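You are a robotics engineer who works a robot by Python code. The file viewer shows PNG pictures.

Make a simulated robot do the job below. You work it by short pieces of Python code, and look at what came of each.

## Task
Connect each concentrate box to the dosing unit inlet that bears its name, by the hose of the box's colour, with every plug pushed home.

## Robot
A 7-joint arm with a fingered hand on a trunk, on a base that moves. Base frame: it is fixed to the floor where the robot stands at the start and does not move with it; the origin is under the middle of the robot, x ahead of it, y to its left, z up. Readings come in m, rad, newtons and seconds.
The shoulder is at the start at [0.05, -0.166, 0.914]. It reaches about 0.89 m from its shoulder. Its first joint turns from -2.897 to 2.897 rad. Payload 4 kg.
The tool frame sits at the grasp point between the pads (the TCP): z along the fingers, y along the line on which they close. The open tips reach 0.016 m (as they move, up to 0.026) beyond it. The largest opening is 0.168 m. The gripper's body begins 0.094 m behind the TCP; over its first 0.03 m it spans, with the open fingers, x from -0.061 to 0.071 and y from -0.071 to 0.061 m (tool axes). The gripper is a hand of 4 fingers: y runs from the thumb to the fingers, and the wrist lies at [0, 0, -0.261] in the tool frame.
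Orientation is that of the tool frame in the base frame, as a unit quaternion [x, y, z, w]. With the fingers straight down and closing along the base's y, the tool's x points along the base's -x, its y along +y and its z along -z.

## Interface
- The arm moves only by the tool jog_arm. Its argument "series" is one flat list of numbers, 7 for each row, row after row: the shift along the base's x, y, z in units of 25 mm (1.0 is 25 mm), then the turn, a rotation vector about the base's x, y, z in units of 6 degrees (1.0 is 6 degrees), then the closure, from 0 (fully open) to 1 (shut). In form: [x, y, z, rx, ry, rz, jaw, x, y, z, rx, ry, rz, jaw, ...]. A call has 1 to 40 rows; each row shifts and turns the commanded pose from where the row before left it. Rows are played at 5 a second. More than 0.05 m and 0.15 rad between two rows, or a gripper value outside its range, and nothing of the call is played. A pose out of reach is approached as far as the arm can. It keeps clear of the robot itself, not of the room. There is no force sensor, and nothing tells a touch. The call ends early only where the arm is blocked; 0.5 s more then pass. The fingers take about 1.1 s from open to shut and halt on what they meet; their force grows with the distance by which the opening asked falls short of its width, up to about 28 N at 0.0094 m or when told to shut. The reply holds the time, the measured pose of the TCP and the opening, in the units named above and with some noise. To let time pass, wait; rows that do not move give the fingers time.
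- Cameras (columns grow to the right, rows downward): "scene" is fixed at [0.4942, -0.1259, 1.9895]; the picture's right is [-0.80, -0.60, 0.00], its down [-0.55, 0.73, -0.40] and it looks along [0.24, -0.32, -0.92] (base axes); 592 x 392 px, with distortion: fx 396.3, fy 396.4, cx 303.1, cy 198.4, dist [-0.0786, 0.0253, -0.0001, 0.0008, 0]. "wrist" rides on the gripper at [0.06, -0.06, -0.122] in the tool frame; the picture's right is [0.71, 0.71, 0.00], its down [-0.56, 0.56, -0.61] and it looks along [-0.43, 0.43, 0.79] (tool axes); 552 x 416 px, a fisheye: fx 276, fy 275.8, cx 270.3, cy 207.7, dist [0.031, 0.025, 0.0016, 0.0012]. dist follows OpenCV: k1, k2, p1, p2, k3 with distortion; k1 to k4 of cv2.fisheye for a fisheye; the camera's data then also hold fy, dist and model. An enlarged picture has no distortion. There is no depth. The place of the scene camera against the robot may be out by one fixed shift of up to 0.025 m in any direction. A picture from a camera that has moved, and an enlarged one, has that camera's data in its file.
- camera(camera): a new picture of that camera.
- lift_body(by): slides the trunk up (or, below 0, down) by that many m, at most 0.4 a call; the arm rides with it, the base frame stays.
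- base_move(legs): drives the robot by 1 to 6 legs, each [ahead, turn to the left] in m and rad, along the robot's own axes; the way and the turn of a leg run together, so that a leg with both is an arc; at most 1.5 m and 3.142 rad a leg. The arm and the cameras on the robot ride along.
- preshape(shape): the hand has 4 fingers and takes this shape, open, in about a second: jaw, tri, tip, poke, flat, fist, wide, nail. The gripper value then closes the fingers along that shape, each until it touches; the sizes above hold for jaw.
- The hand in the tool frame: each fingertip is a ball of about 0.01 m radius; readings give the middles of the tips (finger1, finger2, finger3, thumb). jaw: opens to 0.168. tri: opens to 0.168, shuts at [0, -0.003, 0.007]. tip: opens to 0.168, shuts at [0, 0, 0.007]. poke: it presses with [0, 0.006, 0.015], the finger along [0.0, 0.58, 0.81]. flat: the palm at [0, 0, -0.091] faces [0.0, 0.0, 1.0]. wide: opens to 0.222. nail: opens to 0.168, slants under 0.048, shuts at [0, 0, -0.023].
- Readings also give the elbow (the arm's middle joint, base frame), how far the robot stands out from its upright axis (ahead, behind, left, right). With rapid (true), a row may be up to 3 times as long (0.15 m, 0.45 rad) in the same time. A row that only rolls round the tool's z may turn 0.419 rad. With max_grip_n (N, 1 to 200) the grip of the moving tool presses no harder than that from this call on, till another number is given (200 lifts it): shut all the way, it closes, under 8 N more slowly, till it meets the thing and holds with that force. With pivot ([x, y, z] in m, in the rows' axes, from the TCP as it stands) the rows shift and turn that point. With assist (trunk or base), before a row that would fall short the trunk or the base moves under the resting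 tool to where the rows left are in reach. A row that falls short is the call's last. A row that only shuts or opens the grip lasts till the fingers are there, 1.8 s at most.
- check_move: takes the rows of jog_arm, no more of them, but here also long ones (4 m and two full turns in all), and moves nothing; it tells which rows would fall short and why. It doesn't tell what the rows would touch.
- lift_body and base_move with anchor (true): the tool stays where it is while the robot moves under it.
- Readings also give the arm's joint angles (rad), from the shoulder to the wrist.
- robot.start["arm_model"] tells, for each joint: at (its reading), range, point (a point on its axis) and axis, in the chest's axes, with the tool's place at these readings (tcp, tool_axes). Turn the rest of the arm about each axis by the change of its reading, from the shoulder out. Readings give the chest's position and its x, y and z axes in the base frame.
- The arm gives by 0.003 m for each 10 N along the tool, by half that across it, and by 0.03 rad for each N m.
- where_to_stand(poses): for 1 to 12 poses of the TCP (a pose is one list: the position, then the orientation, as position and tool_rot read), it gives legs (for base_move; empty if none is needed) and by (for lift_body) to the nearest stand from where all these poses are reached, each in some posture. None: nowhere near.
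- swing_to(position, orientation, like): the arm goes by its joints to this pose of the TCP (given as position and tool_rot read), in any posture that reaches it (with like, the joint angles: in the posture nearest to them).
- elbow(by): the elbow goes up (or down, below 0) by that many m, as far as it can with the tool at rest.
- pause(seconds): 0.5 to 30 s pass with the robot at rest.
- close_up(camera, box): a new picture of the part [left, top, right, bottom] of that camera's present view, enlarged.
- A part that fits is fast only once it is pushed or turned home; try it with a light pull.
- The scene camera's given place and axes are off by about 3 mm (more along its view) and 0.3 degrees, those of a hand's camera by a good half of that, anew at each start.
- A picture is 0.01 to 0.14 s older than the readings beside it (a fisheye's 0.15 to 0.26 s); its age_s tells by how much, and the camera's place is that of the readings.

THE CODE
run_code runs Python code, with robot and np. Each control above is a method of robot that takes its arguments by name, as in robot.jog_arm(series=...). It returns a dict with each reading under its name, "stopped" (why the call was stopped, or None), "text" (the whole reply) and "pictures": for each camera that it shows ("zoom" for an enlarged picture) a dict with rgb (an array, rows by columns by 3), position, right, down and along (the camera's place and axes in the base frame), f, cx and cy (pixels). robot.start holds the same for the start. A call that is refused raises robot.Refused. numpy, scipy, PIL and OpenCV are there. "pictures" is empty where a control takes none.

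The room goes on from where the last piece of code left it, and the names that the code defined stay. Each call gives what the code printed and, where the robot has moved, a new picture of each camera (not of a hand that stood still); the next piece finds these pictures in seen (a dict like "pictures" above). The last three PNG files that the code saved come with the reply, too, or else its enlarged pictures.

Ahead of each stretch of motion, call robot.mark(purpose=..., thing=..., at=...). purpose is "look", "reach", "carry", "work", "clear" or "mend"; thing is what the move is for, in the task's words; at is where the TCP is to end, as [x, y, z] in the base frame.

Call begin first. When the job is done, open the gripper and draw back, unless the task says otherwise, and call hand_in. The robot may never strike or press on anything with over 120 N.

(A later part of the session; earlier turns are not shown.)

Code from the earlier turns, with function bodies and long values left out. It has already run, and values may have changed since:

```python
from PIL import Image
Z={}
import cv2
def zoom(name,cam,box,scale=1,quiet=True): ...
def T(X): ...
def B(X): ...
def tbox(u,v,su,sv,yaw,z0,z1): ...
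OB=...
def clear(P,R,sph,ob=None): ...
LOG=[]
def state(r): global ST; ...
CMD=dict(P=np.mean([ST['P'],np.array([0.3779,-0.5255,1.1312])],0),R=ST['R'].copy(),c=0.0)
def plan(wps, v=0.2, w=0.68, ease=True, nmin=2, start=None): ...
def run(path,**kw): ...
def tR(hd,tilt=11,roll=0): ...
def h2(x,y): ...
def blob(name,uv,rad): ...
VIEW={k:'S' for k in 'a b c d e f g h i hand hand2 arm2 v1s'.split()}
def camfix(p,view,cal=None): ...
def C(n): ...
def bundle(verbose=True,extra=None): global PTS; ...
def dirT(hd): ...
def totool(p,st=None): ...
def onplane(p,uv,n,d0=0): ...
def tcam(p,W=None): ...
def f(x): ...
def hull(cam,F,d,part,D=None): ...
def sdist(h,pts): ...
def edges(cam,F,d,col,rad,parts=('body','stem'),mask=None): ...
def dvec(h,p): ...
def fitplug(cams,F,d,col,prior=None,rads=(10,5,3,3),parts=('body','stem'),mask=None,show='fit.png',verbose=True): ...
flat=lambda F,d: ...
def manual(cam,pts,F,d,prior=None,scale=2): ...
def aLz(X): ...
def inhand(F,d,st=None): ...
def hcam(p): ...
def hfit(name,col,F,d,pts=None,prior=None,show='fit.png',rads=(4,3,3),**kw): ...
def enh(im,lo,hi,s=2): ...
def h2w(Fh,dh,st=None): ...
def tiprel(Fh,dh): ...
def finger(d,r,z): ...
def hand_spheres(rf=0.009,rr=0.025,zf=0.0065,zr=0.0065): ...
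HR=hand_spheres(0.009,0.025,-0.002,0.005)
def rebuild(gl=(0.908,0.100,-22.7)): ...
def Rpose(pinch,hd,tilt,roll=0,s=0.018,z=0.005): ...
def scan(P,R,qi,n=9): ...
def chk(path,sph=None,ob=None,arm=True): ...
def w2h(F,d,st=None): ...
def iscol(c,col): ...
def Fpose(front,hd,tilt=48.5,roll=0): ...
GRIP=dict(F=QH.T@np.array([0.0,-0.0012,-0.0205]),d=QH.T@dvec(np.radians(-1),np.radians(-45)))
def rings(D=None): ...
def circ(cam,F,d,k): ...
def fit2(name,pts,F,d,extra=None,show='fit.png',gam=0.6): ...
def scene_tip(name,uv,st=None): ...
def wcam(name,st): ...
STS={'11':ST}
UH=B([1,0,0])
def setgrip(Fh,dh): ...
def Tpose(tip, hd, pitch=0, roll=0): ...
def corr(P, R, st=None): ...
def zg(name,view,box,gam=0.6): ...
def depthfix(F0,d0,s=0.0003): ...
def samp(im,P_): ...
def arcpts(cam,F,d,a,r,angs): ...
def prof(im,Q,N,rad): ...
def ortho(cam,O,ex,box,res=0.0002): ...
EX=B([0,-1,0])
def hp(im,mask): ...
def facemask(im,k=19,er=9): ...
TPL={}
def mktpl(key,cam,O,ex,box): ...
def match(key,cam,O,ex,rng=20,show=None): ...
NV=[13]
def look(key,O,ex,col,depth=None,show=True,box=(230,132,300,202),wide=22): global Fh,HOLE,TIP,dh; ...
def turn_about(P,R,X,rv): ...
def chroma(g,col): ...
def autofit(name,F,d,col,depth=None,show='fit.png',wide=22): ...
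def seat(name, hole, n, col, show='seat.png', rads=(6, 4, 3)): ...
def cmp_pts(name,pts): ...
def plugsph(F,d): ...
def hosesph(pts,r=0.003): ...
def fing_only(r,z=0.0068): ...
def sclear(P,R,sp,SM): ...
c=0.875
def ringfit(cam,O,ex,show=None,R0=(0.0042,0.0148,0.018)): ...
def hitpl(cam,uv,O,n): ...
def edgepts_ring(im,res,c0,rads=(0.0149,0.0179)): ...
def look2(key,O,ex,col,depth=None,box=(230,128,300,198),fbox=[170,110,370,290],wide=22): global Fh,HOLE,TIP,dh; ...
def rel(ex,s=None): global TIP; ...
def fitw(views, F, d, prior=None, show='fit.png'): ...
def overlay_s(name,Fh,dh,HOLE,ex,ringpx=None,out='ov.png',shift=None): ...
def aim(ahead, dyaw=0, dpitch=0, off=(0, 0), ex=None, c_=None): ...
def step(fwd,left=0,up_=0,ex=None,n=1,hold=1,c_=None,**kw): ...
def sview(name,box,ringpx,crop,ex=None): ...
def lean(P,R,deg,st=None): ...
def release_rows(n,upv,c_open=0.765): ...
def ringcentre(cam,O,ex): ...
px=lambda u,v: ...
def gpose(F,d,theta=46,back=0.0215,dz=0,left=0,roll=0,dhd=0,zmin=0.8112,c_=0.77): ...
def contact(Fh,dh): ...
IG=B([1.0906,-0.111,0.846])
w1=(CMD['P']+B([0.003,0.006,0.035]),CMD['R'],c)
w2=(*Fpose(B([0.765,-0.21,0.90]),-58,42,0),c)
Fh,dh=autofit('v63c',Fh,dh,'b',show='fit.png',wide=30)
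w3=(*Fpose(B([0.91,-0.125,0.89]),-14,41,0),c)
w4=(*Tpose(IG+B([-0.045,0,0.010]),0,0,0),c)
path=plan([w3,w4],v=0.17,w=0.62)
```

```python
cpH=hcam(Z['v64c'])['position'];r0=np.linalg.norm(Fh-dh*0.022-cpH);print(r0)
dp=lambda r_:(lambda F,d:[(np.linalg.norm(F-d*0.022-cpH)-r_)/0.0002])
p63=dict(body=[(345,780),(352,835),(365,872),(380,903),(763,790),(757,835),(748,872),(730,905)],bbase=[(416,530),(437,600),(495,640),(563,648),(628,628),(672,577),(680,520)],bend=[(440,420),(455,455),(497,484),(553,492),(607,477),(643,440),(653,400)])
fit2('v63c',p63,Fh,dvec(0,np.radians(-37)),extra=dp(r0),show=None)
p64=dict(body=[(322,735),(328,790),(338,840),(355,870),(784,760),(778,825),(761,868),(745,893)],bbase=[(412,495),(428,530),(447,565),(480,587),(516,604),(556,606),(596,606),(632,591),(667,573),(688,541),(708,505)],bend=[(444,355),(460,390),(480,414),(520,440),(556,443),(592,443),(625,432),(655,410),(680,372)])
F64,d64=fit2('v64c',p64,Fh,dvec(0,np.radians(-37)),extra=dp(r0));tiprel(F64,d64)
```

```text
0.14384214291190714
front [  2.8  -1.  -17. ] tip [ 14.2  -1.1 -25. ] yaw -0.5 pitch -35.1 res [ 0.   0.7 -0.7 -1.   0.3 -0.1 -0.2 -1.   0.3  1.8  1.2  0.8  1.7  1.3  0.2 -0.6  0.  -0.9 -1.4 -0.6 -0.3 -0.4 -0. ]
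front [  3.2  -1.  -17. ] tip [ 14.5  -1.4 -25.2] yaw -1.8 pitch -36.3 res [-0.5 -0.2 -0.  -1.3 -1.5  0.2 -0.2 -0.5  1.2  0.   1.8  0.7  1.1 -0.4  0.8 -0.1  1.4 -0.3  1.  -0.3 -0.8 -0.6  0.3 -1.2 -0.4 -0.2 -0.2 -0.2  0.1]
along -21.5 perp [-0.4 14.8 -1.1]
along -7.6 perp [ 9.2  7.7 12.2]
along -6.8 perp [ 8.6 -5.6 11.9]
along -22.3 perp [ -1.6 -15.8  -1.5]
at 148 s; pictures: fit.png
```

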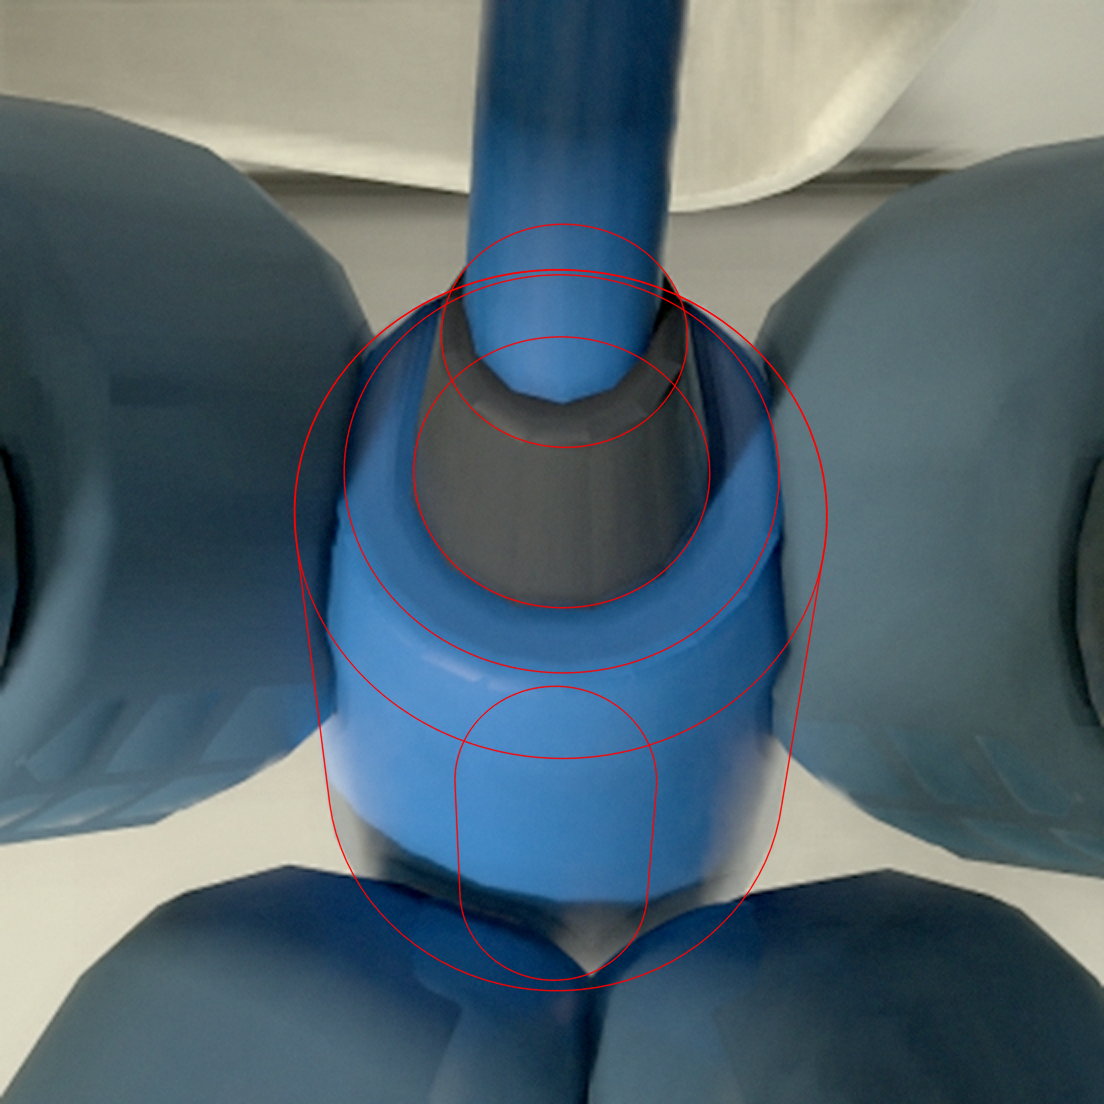

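```python
dh=dvec(np.radians(-1.7),np.radians(-37.1));Fh=F64-d64*0.028+dh*0.028;setgrip(Fh,dh);e=rel(EX)
def look3(key,O,ex,box=(230,132,300,202),fbox=[150,140,380,330]):
    # the hole by template; the plug's last pose is only drawn over the new picture
    global HOLE
    NV[0]+=1;k=str(NV[0]);STS[k]=ST
    for sfx,bx_ in(('c',list(box)),('b',fbox)):
        Z['v'+k+sfx]=robot.close_up(camera='wrist',box=bx_)['pictures']['zoom'];VIEW['v'+k+sfx]=k
    HOLE,s=match(key,wcam('v'+k+'b',ST),O,ex,rng=14,show='match.png');e=rel(ex,s)
    cam=hcam(Z['v'+k+'c']);im=enh(255*(cam['rgb']/255.)**0.6,20,200,2)
    for uv in [circ(cam,Fh,dh,k_) for k_ in('bend','bbase')]+[(lambda h,uv:uv[h.vertices])(*hull(cam,Fh,dh,'body'))]:
        for q in (uv*2+0.5)[::2] if len(uv)>20 else uv*2+0.5: cv2.circle(im,tuple(np.round(q).astype(int)),2,(255,0,0),-1)
    Image.fromarray(im).save('fit.png');return e
for k_,o_ in (('iG',0.065),('iL',0.13)):
    pass
mktpl('iG',C('v2a'),PTS['iG'],EX,(-0.085,0.085,0.012,0.06));mktpl('iL',C('v2a'),PTS['iL'],EX,(-0.085,0.03,0.012,0.06))
print(match('iG',wcam('v64b',STS['64']),IG,EX,rng=8))
TIP,dw=h2w(Fh+dh*0.014,dh)
w=aim(0.003,dyaw=np.degrees(np.arcsin(dw@EX)),dpitch=-np.degrees(np.arcsin(dw[2])),off=(0,0.0004))
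print(np.degrees(np.arcsin((w[1]@GRIP['d'])[2])),clear(w[0],w[1],HR))
pa=plan([w],v=0.07,w=0.3)
r=run(pa+[pa[-1]])
e=look3('iG',IG,EX)
```

```text
hole [ 1.0906 -0.111   0.846 ] None | hole-tip mm: ahead 44.1 left 1.0 up -12.4 | plug yaw -1.5 pitch 2.8
(array([ 1.0019, -0.445 ,  0.8461]), 0.99)
0.1401181172184956 {'floor': 0.0817, 'glass': 0.1253, 'lemon': 0.0901, 'dos': 0.0139, 'tray': 0.0117, 'table': 0.0327, 'pump': 0.2437, 'poster': 0.0697, 'wall': 0.1529, 'g1': 0.0255, 'g2': 0.1216}
t 149.5 stopped None | TCP(table) [ 1.0606 -0.1112  0.8585] err mm [ 0.2211 -1.418   0.098 ] rot err deg [-0.29 -0.07 -0.45]
 gap 0.0307 tips [[0.0203, -0.0001, 0.0054], [0.0004, 0.0093, 0.0003], [-0.0094, 0.0001, 0.0007], [0.0, -0.0231, 0.0053]] q [ 1.168 -1.136  0.853  1.487 -0.03   0.15  -0.826] base [0.3278, -0.0514, -0.318, 1.0958]
  hole [ 1.0906 -0.1117  0.8456] 0.96 | hole-tip mm: ahead 3.2 left 0.3 up -1.0 | plug yaw -0.3 pitch 0.2
at 149 s; pictures: scene, wrist, match.png, fit.png
```

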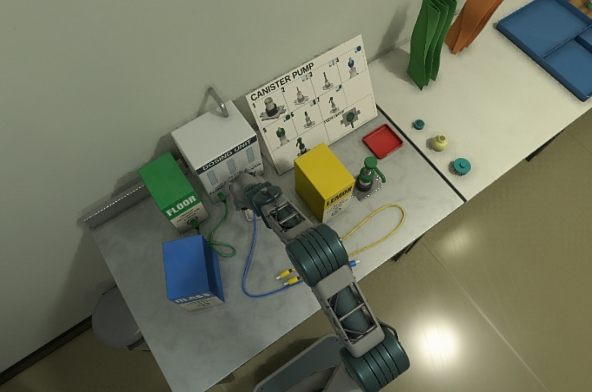

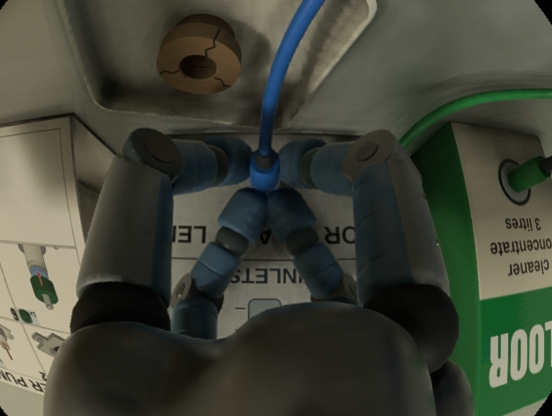

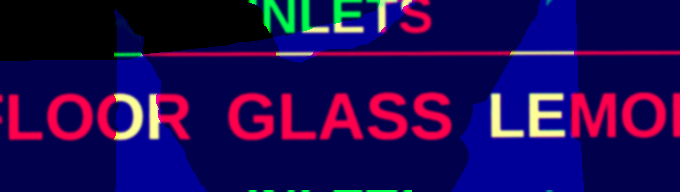

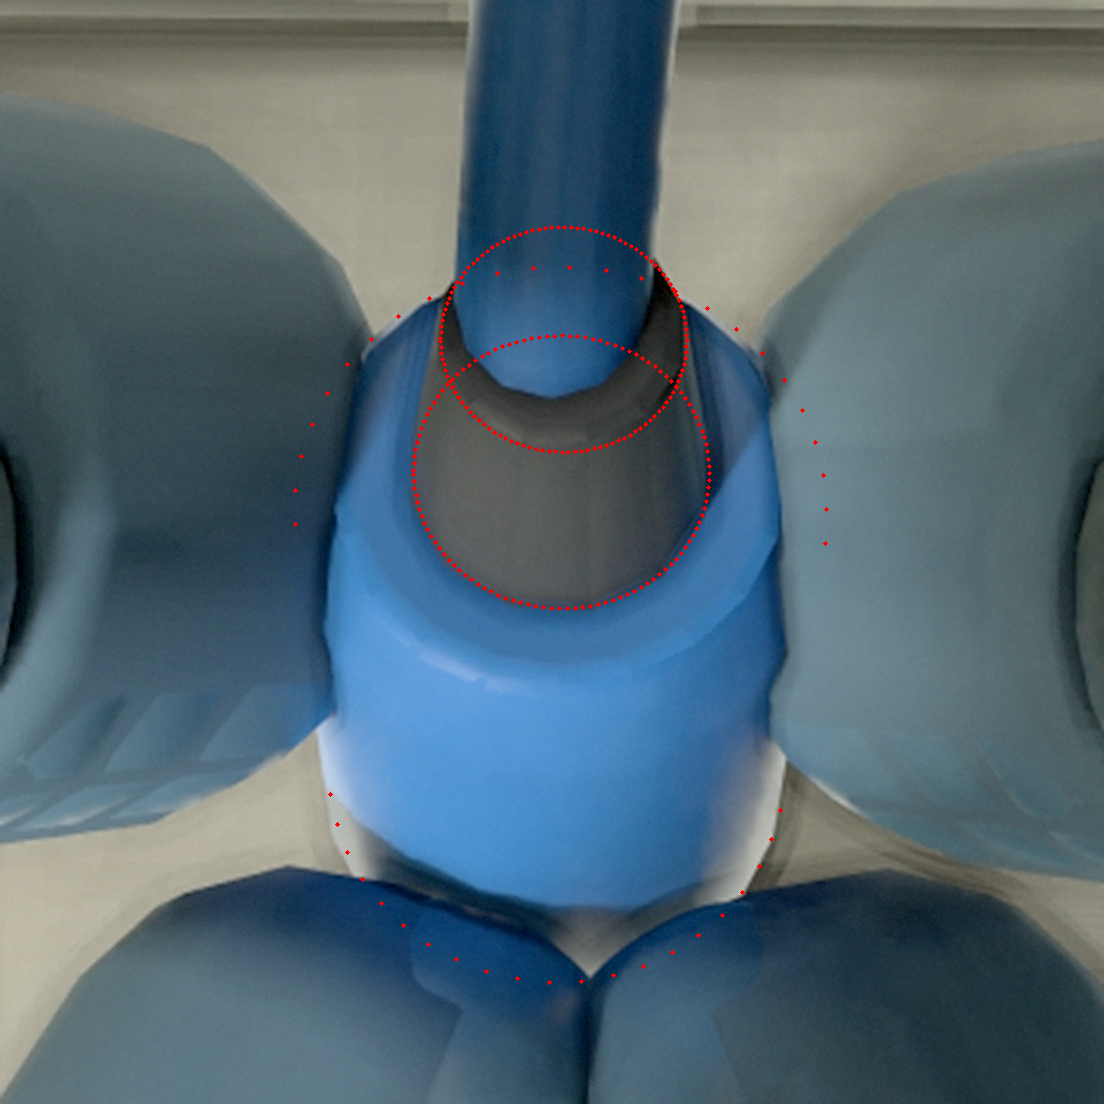

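```python
robot.mark(purpose='work',thing='blue plug into the GLASS inlet',at=[float(x) for x in ST['P']+UH*0.017])
def err3(e,ex): 
    n=np.cross([0,0,1.],ex);return e@n*1e3,-e@ex*1e3,e[2]*1e3
r=step(1.5,0.5,-0.7)
e=look3('iG',IG,EX);a_,l_,u_=err3(e,EX)
if abs(l_)<0.7 and -1.0<u_<0.3:
    P0=CMD['P'].copy();dl,du=l_*0.8,(u_+0.3)*0.8
    pa=[(P0+B([f_*1e-3,dl*1e-3,du*1e-3]),CMD['R'],c) for f_ in (0.7,2.2,4.2,6.5,6.5)]
    r=run(pa);e=look3('iG',IG,EX)
```

```text
t 150.4 stopped None | TCP(table) [ 1.0616 -0.1102  0.8589] err mm [-0.2301 -0.9432  1.198 ] rot err deg [-0.29 -0.07 -0.45]
 gap 0.0307 tips [[0.0203, -0.0001, 0.0054], [0.0004, 0.0093, 0.0003], [-0.0094, 0.0001, 0.0007], [0.0, -0.0231, 0.0053]] q [ 1.164 -1.131  0.859  1.482 -0.03   0.15  -0.826] base [0.3278, -0.0514, -0.318, 1.0958]
  hole [ 1.0906 -0.1107  0.8469] 0.99 | hole-tip mm: ahead 2.1 left 0.4 up -0.1 | plug yaw -0.3 pitch 0.2
t 152.0 stopped None | TCP(table) [ 1.0681 -0.1101  0.8572] err mm [-0.2467 -1.1594 -0.6539] rot err deg [-0.27  0.03 -0.44]
 gap 0.0309 tips [[0.0203, -0.0001, 0.0054], [-0.0008, 0.0088, 0.0003], [-0.0094, 0.0001, 0.0007], [0.0005, -0.0219, 0.0057]] q [ 1.147 -1.114  0.871  1.459 -0.03   0.162 -0.824] base [0.3278, -0.0514, -0.318, 1.0958]
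  hole [ 1.0906 -0.1113  0.846 ] 0.99 | hole-tip mm: ahead -4.3 left -0.4 up 0.7 | plug yaw -0.3 pitch 0.1
at 152 s; pictures: scene, wrist, match.png, fit.png
```

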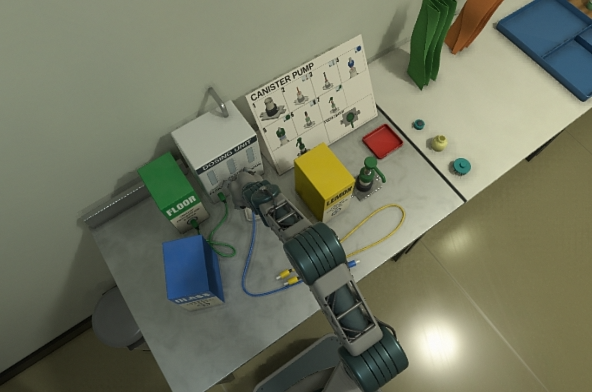

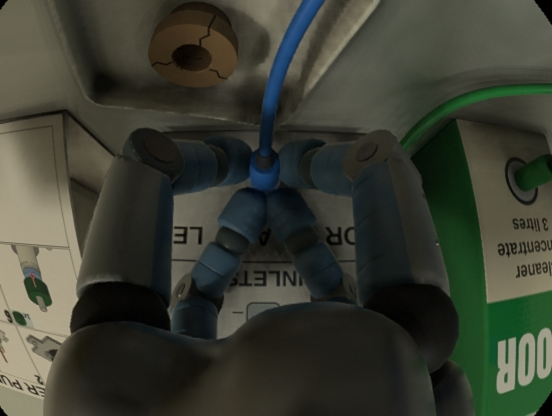

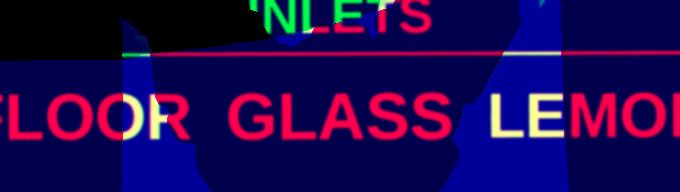

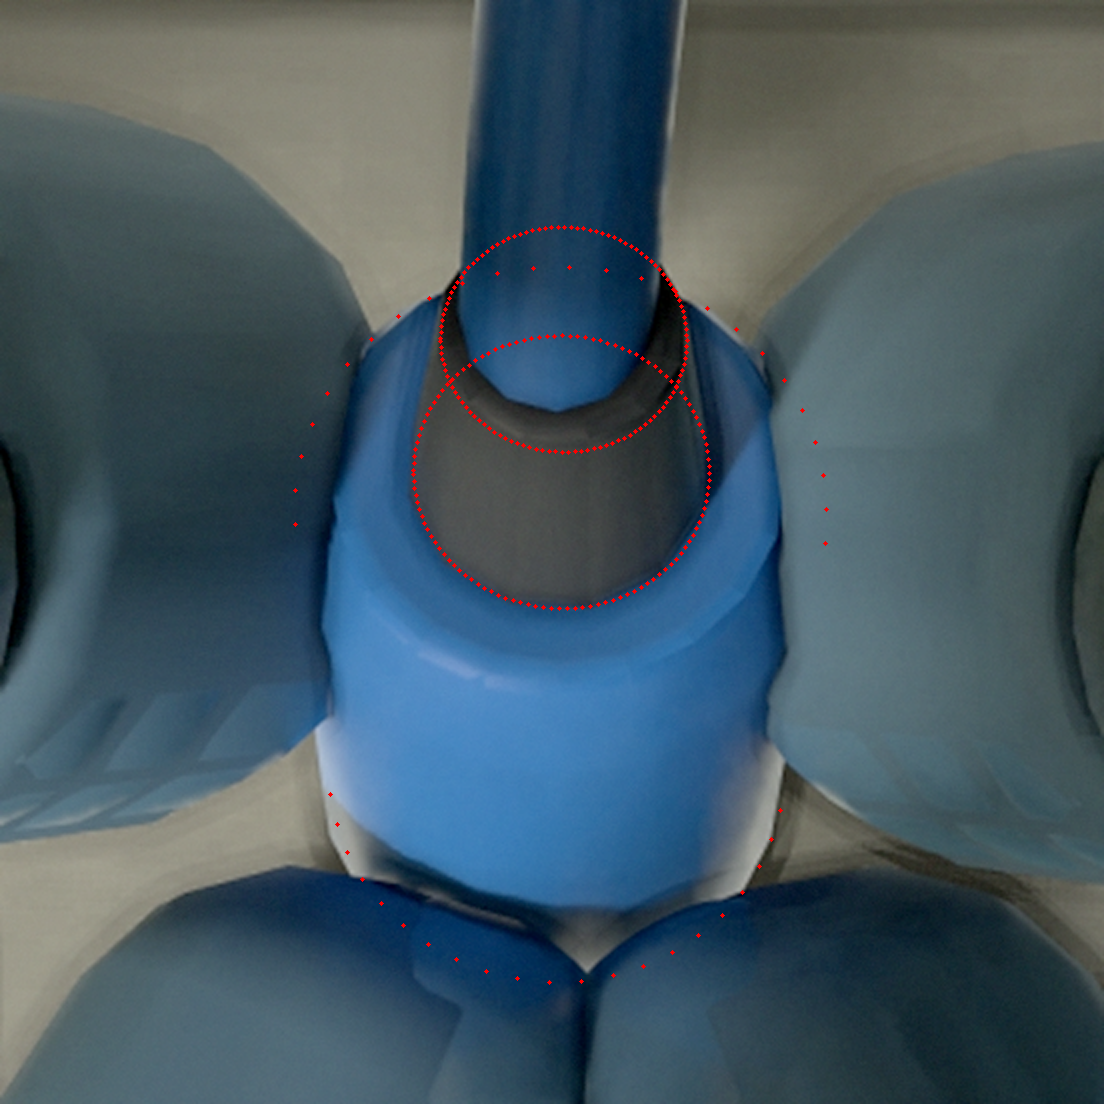

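```python
def press(n,sched,extra=np.zeros(3),**kw):
    P0,R0=CMD['P'].copy(),CMD['R'].copy();pa=[]
    for f_,dg_ in sched:
        P_,R_=lean(P0,R0,dg_);pa.append((P_+n*f_*1e-3+extra,R_,c))
    print({k:round(v*1e3) for k,v in clear(pa[-1][0]-n*0.007,pa[-1][1],HR).items() if v<0.025})
    return run(pa,**kw)
r=press(UH,((2.2,0),(4.5,1),(7,4),(9.5,7.5),(12,10.5),(14.5,13),(16.5,13),(16.5,13)),extra=np.array([0,0,0.0004]),max_grip_n=25)
dh_=dvec(np.radians(-1.7),np.radians(-49));Fh=Fh-dh*0.022+dh_*0.022;dh=dh_
e=look2('iG',IG,EX,'b',box=(230,132,300,202),fbox=[150,140,380,330],wide=20);tiprel(Fh,dh)
zoom('s68','scene',[215,165,285,225],2);VIEW['s68']='S'
```

```text
{'dos': 4, 'tray': 12, 'g1': 18}
t 153.8 stopped None | TCP(table) [ 1.0714 -0.1106  0.8566] err mm [-10.1531  -1.5656  -3.2596] rot err deg [-0.02  1.65 -0.3 ]
 gap 0.0317 tips [[0.0195, 0.0007, 0.0037], [-0.0008, 0.0088, 0.0003], [-0.0088, 0.0002, -0.0007], [0.0007, -0.0223, 0.0041]] q [ 1.265 -1.243  0.923  1.52  -0.033 -0.148 -0.819] base [0.3277, -0.0514, -0.318, 1.094]
v68c front [ -0.1  -0.7 -20.7] tip [  9.   -0.8 -31.3] yaw -0.7 pitch -49.6 rms 1.08 [33, 24]
  hole [ 1.0906 -0.1113  0.8461] 0.98 | hole-tip mm: ahead -10.3 left -0.6 up 3.4 | plug yaw 0.7 pitch -1.0
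along -21.6 perp [ 0.8 14.8  0.5]
along -11.1 perp [14.1  6.2 11.9]
along -12.1 perp [14.3 -5.5 12.2]
along -23.0 perp [ -1.3 -14.8  -0.9]
at 154 s; pictures: scene, wrist, fit68.png, match.png, s68.png
```

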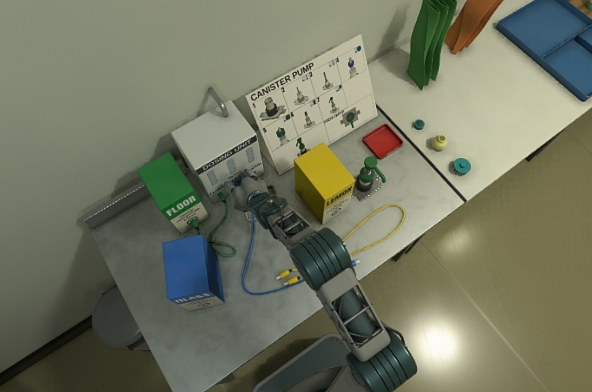

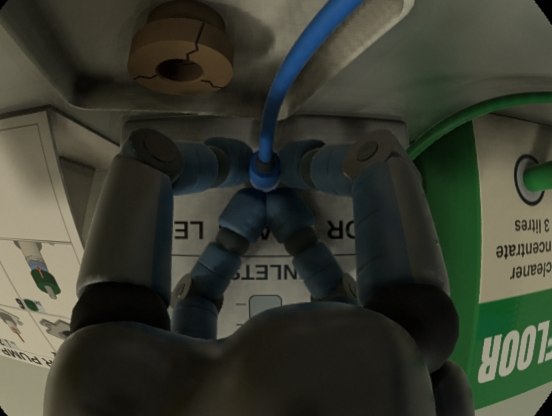

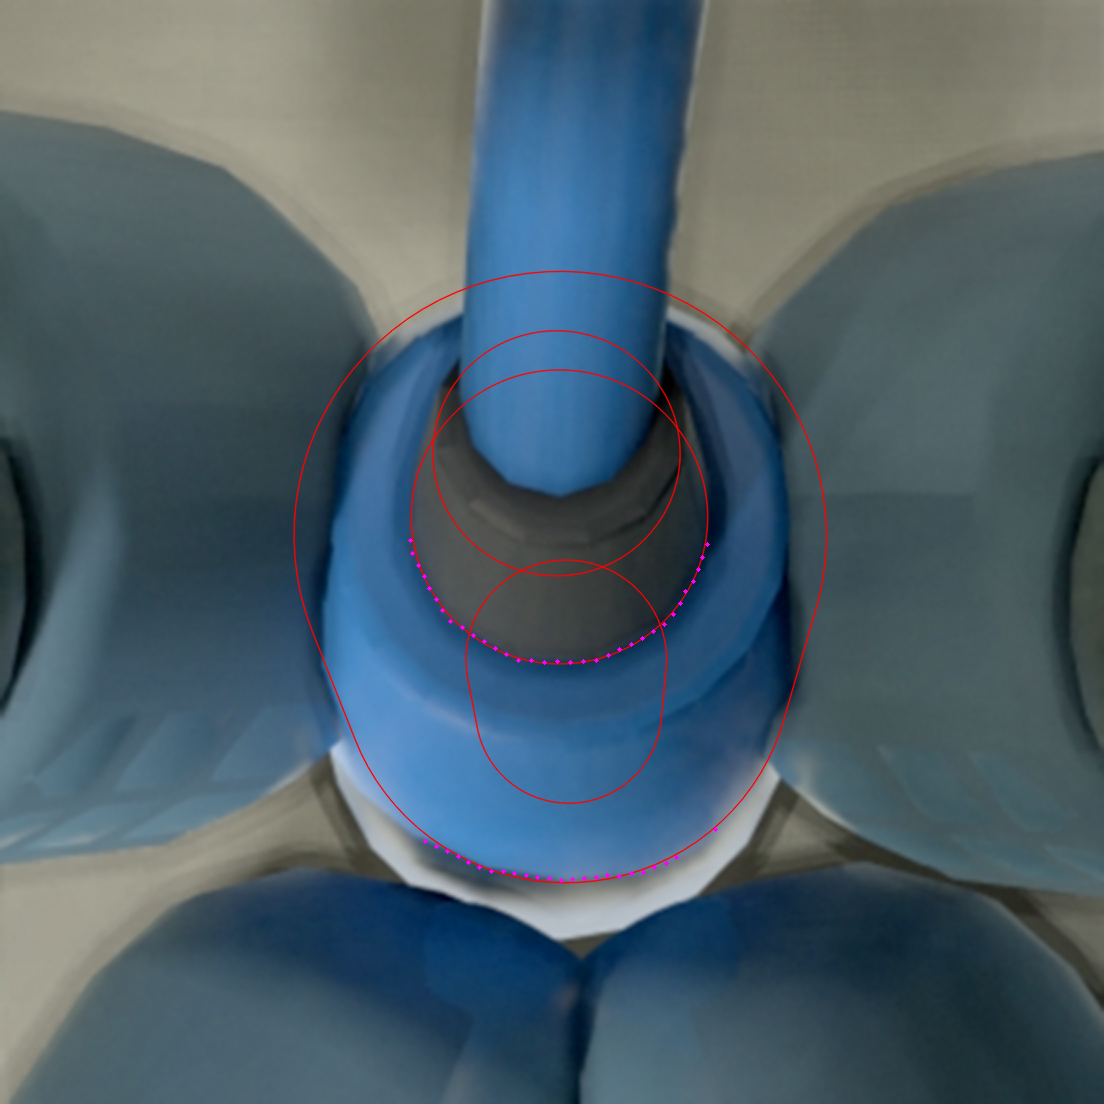

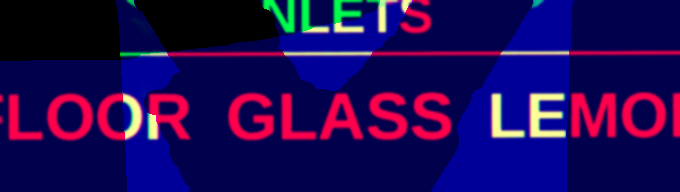

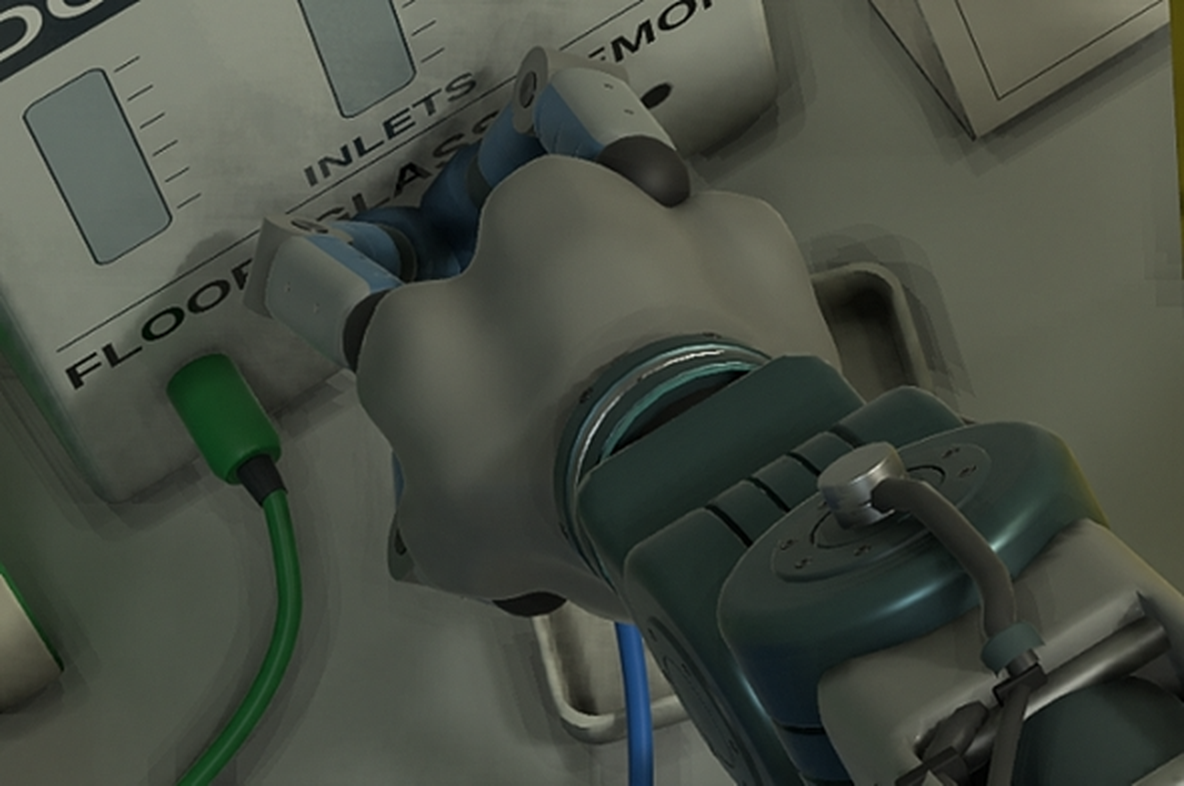

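```python
p68=dict(body=[(333,760),(350,805),(370,845),(405,882),(490,921),(560,940),(625,928),(708,887),(752,838),(776,785),(400,340),(440,316),(690,318),(735,350)],
 bbase=[(411,540),(430,590),(452,622),(517,660),(558,662),(597,660),(665,625),(694,580),(707,545)],bend=[(445,460),(472,508),(517,540),(555,545),(592,545),(648,518),(675,470)])
Fx,dx=fit2('v68c',p68,Fh,dh);tiprel(Fx,dx)
Fh,dh=fit2('v68c',p68,Fh,dh,extra=dp(r0-0.001));tiprel(Fh,dh);e=rel(EX)
print(T(ST['P']+ST['tips']@ST['R'].T));print(T(h2w(Fh-dh*0.022,dh)[0]))
for s in LOG[-3:]: print(T(s['P']+s['tips']@s['R'].T)[[0,3]].mean(0))
```

```text
front [  1.5  -0.9 -18.7] tip [ 11.5  -1.2 -28.5] yaw -1.6 pitch -44.7 res [ 0.7 -0.2  0.5  0.  -2.9 -0.1 -0.9  0.3  0.5  0.2 -0.6 -0.6  0.5  0.1  1.   0.5  1.2  1.1 -0.4  0.4  0.7 -0.5  0.  -0.8 -0.7 -0.2 -1.2 -0.1  0.6
 -1.1]
along -21.4 perp [ 0.3 14.8 -0.1]
along -9.3 perp [11.9  6.4 11.8]
along -10.1 perp [12.  -5.4 12.3]
along -22.6 perp [ -1.8 -14.8  -1.3]
front [  1.3  -0.9 -18.3] tip [ 11.2  -1.2 -28.1] yaw -1.6 pitch -44.8 res [ 0.5 -0.4  0.4 -0.1 -2.9 -0.2 -1.   0.2  0.4  0.1 -1.  -1.1  0.1 -0.3  0.8  0.4  1.1  1.  -0.4  0.3  0.6 -0.6 -0.1 -1.  -0.8 -0.2 -1.3 -0.2  0.6
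 -1.1  0.3]
along -20.9 perp [ 0.3 14.8 -0.2]
along -8.9 perp [11.8  6.4 11.7]
along -9.7 perp [11.9 -5.4 12.2]
along -22.1 perp [ -1.8 -14.8  -1.4]
  hole [ 1.0906 -0.1113  0.8461] None | hole-tip mm: ahead -9.3 left -0.1 up -0.3 | plug yaw 0.0 pitch 3.8
[[ 1.0651 -0.0964  0.8442]
 [ 1.076  -0.1048  0.8615]
 [ 1.0752 -0.1166  0.8618]
 [ 1.064  -0.126   0.8417]]
[ 1.064  -0.1112  0.844 ]
[ 1.0526 -0.1114  0.8453]
[ 1.0594 -0.1107  0.8436]
[ 1.0646 -0.1112  0.8429]
at 154 s; pictures: fit.png
```

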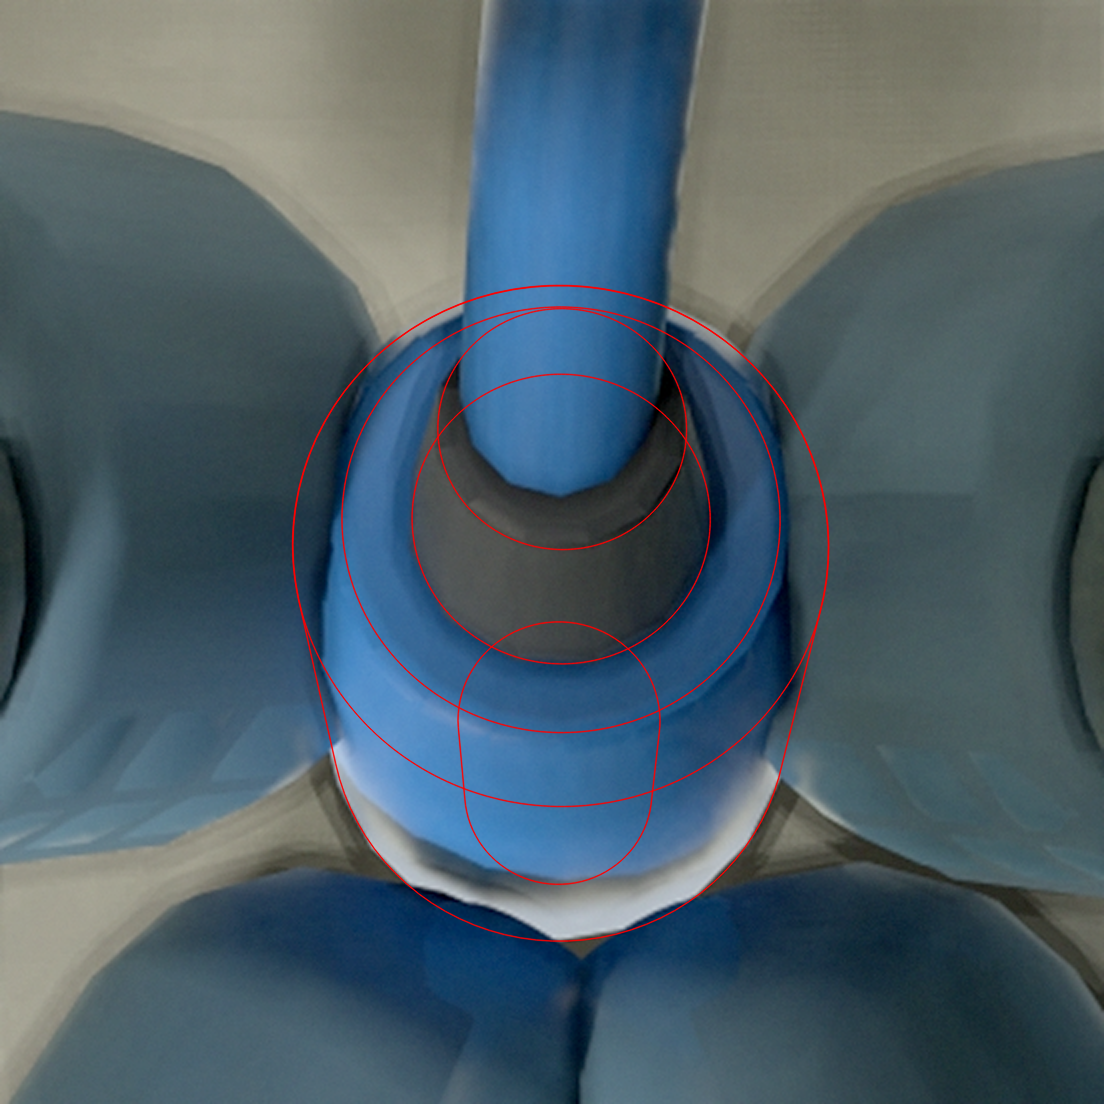

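```python
r=step(0,0.3,2.6,n=3,hold=1)
def lookc(key,O,ex,**k):
    e=look3(key,O,ex,**k);print('  pinch',T(ST['P']+ST['tips']@ST['R'].T)[[0,3]].mean(0));return e
e=lookc('iG',IG,EX)
```

```text
t 154.8 stopped None | TCP(table) [ 1.0753 -0.1103  0.858 ] err mm [-6.2306 -1.6333 -4.4596] rot err deg [ 0.06  1.53 -0.27]
 gap 0.0315 tips [[0.0198, 0.0001, 0.0054], [0.0002, 0.0091, -0.0008], [-0.0088, 0.0002, -0.0007], [0.0007, -0.0223, 0.0041]] q [ 1.26  -1.237  0.923  1.513 -0.035 -0.145 -0.819] base [0.3279, -0.0515, -0.318, 1.0956]
  hole [ 1.0906 -0.1109  0.8457] 0.97 | hole-tip mm: ahead -13.3 left -0.0 up -2.1 | plug yaw 0.0 pitch 3.9
  pinch [ 1.069  -0.111   0.8435]
at 155 s; pictures: scene, wrist, match.png, fit.png
```

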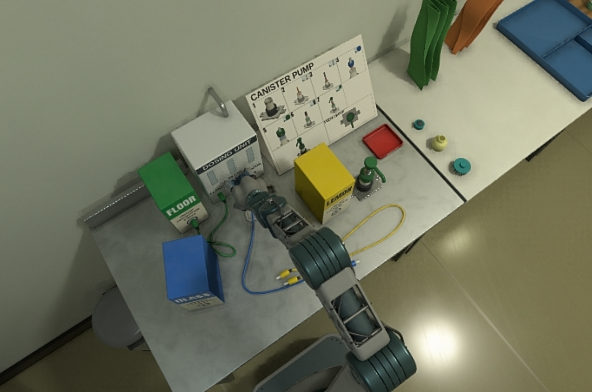

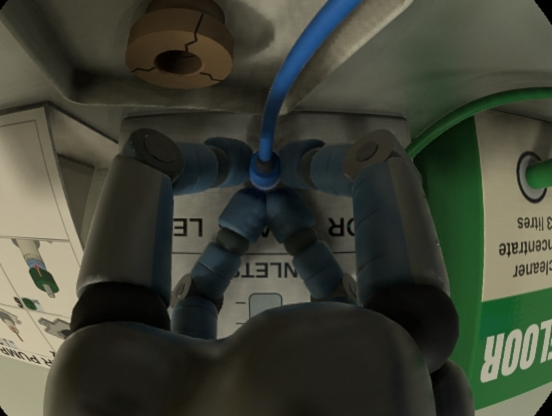

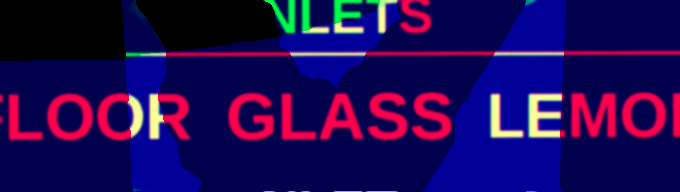

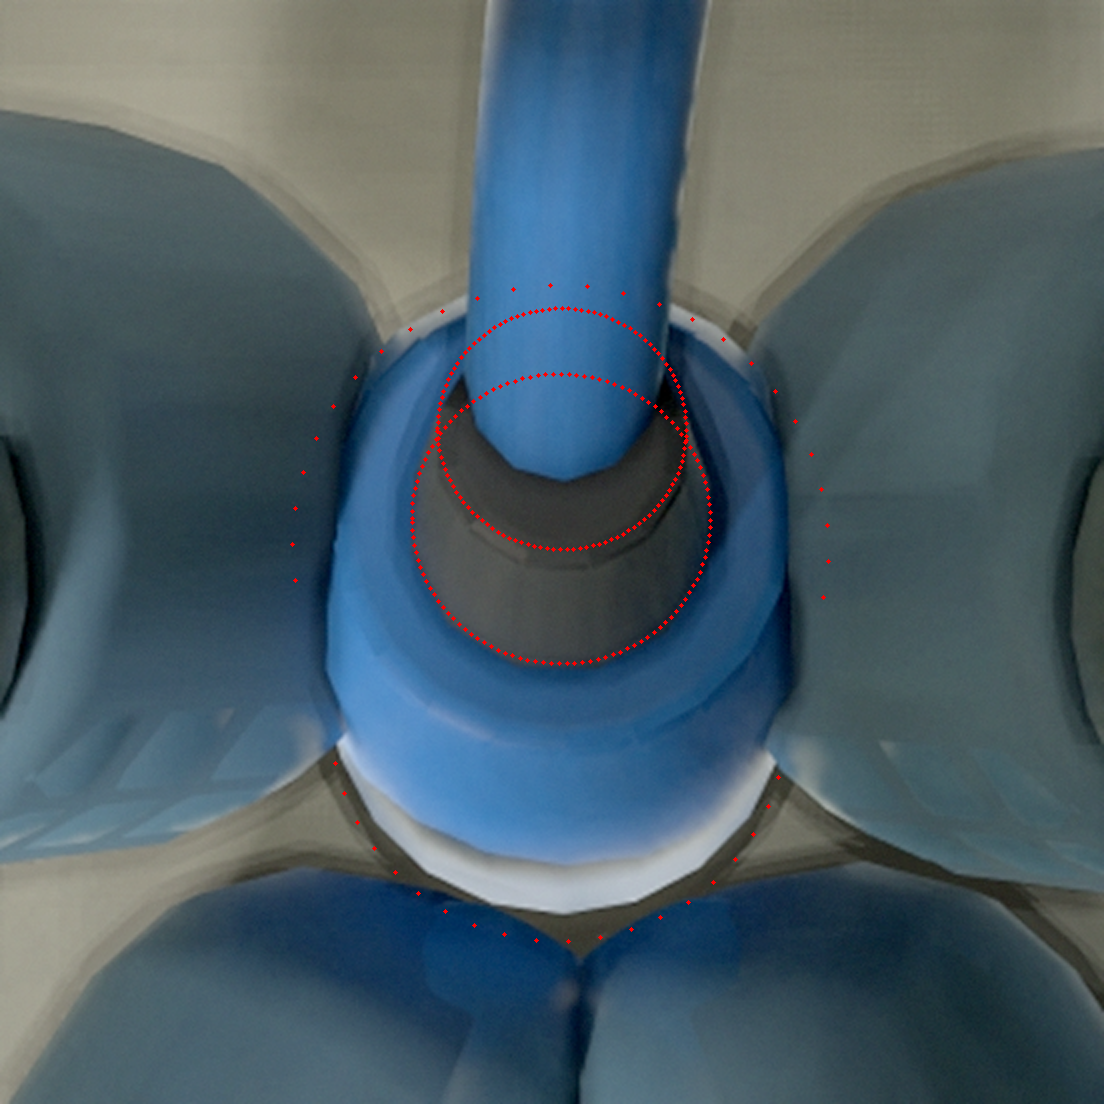

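```python
r=press(UH,((1.2,1.5),(2.5,3),(2.5,3)),extra=np.array([0,0,0.0004]))
p1=T(ST['P']+ST['tips']@ST['R'].T)[[0,3]].mean(0);print('pinch pressed',p1)
lag=(CMD['P']-ST['P'])@UH;lz=(CMD['P']-ST['P'])[2]
r=step(-(lag*1e3+4.0),0,-lz*1e3-1.0,n=3,hold=1)
e=lookc('iG',IG,EX)
```

```text
{'dos': 2, 'tray': 15, 'g1': 16}
t 155.6 stopped None | TCP(table) [ 1.0759 -0.1097  0.8581] err mm [-7.4155 -1.0152 -5.0536] rot err deg [-0.01  1.41 -0.12]
 gap 0.0315 tips [[0.0198, 0.0001, 0.0054], [0.0002, 0.0091, -0.0008], [-0.0088, 0.0002, -0.0007], [0.0007, -0.0223, 0.0041]] q [ 1.285 -1.26   0.939  1.532 -0.04  -0.236 -0.824] base [0.3278, -0.0514, -0.318, 1.0957]
pinch pressed [ 1.0703 -0.1104  0.8433]
t 156.5 stopped None | TCP(table) [ 1.0739 -0.1094  0.8581] err mm [ 2.0093 -0.72    1.    ] rot err deg [-0.12 -0.02 -0.02]
 gap 0.031 tips [[0.0198, 0.0001, 0.0054], [0.0002, 0.0091, -0.0008], [-0.0088, 0.0002, -0.0007], [0.0007, -0.0223, 0.0041]] q [ 1.297 -1.276  0.941  1.552 -0.037 -0.281 -0.824] base [0.328, -0.0515, -0.318, 1.0954]
  hole [ 1.0906 -0.1103  0.8462] 0.95 | hole-tip mm: ahead -12.6 left -0.4 up -4.1 | plug yaw 0.3 pitch 8.4
  pinch [ 1.0687 -0.1102  0.8432]
at 157 s; pictures: scene, wrist, match.png, fit.png
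```

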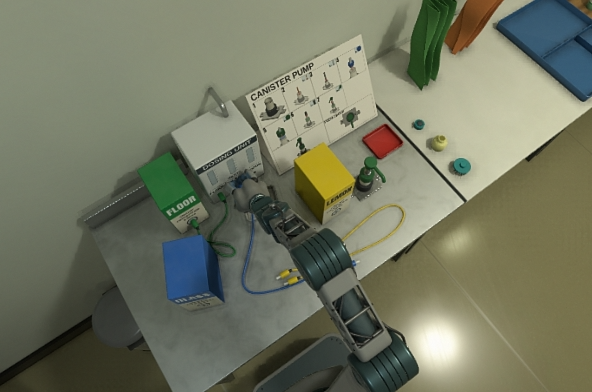

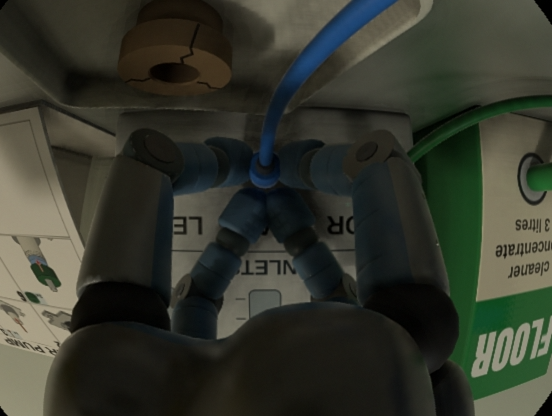

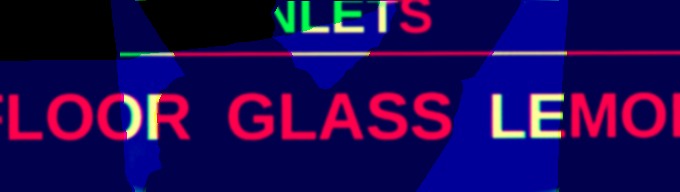

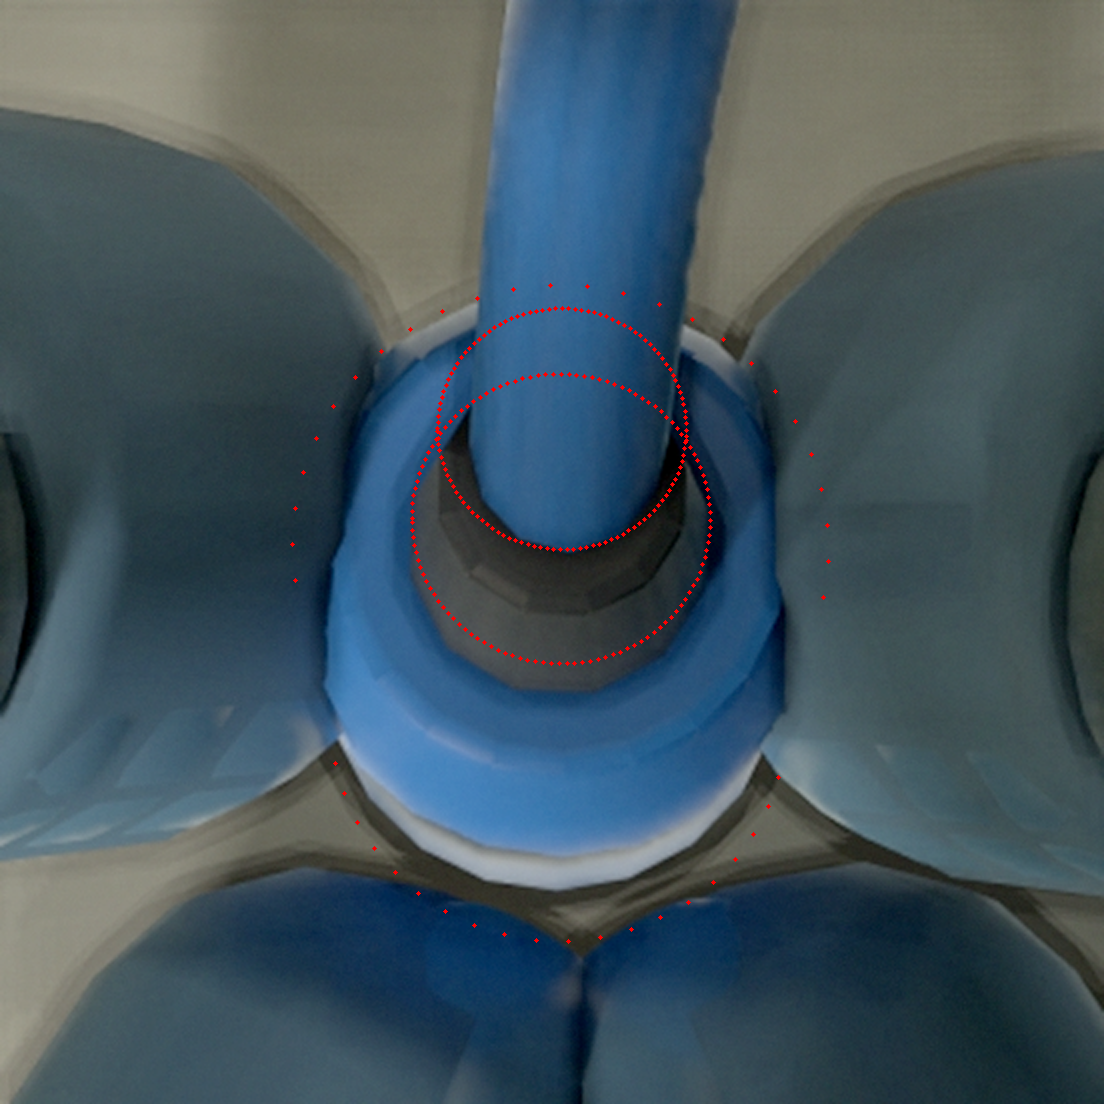

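```python
OB['b1']=tbox(1.072,-0.111,0.038,0.018,0,0.837,0.855)
rel_=release_rows(UH,np.array([0,0,1.]));s0=rel_[-1]
wa=(s0[0]+B([-0.025,0,0.04]),tR(-2,49,0),0.745)
wb=(*Rpose(B([0.93,-0.115,0.925]),-25,42,0),0.745)
wc=(*Rpose(B([0.81,-0.14,0.92]),-66,38,0),0.745)
rest=plan([wa,wb,wc],v=0.2,w=0.68,start=s0)
print([{k:round(v*1e3) for k,v in clear(p_,r_,hand_spheres(0.094-0.084*c_,0.094-0.084*c_)).items() if v<0.02} for p_,r_,c_ in (rel_+rest)])
robot.mark(purpose='clear',thing='blue plug in the GLASS inlet',at=[float(x) for x in wc[0]])
r=run(rel_+rest);STS['72']=ST
zoom('s72','scene',[215,178,260,208],1);VIEW['s72']='S'
seat('s72',PTS['iG'],UH,'b')
zoom('s72b','scene',[200,190,420,336],2);VIEW['s72b']='S'
```

```text
[{'dos': -7, 'tray': 8, 'g1': 19, 'b1': -4}, {'dos': -3, 'tray': 8, 'g1': 19, 'b1': -2}, {'dos': 2, 'tray': 16, 'b1': 0}, {'dos': 7, 'b1': 3}, {}, {}, {}, {}, {}, {}, {}, {}, {}, {}, {}]
t 160.1 stopped None | TCP(table) [ 0.8135 -0.151   0.9368] err mm [-1.0174 -0.885   1.778 ] rot err deg [-0.16  0.21 -0.32]
 gap 0.0432 tips [[0.0311, -0.001, 0.0064], [0.0009, 0.0298, 0.0073], [-0.03, 0.0002, 0.0054], [0.0002, -0.0301, 0.0061]] q [ 1.307 -1.787  0.412  2.037  0.817  0.567  0.347] base [0.3278, -0.0514, -0.318, 1.0937]
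gap mm 0.17 yaw -1.3
at 160 s; pictures: scene, wrist, s72.png, seat.png, s72b.png
```

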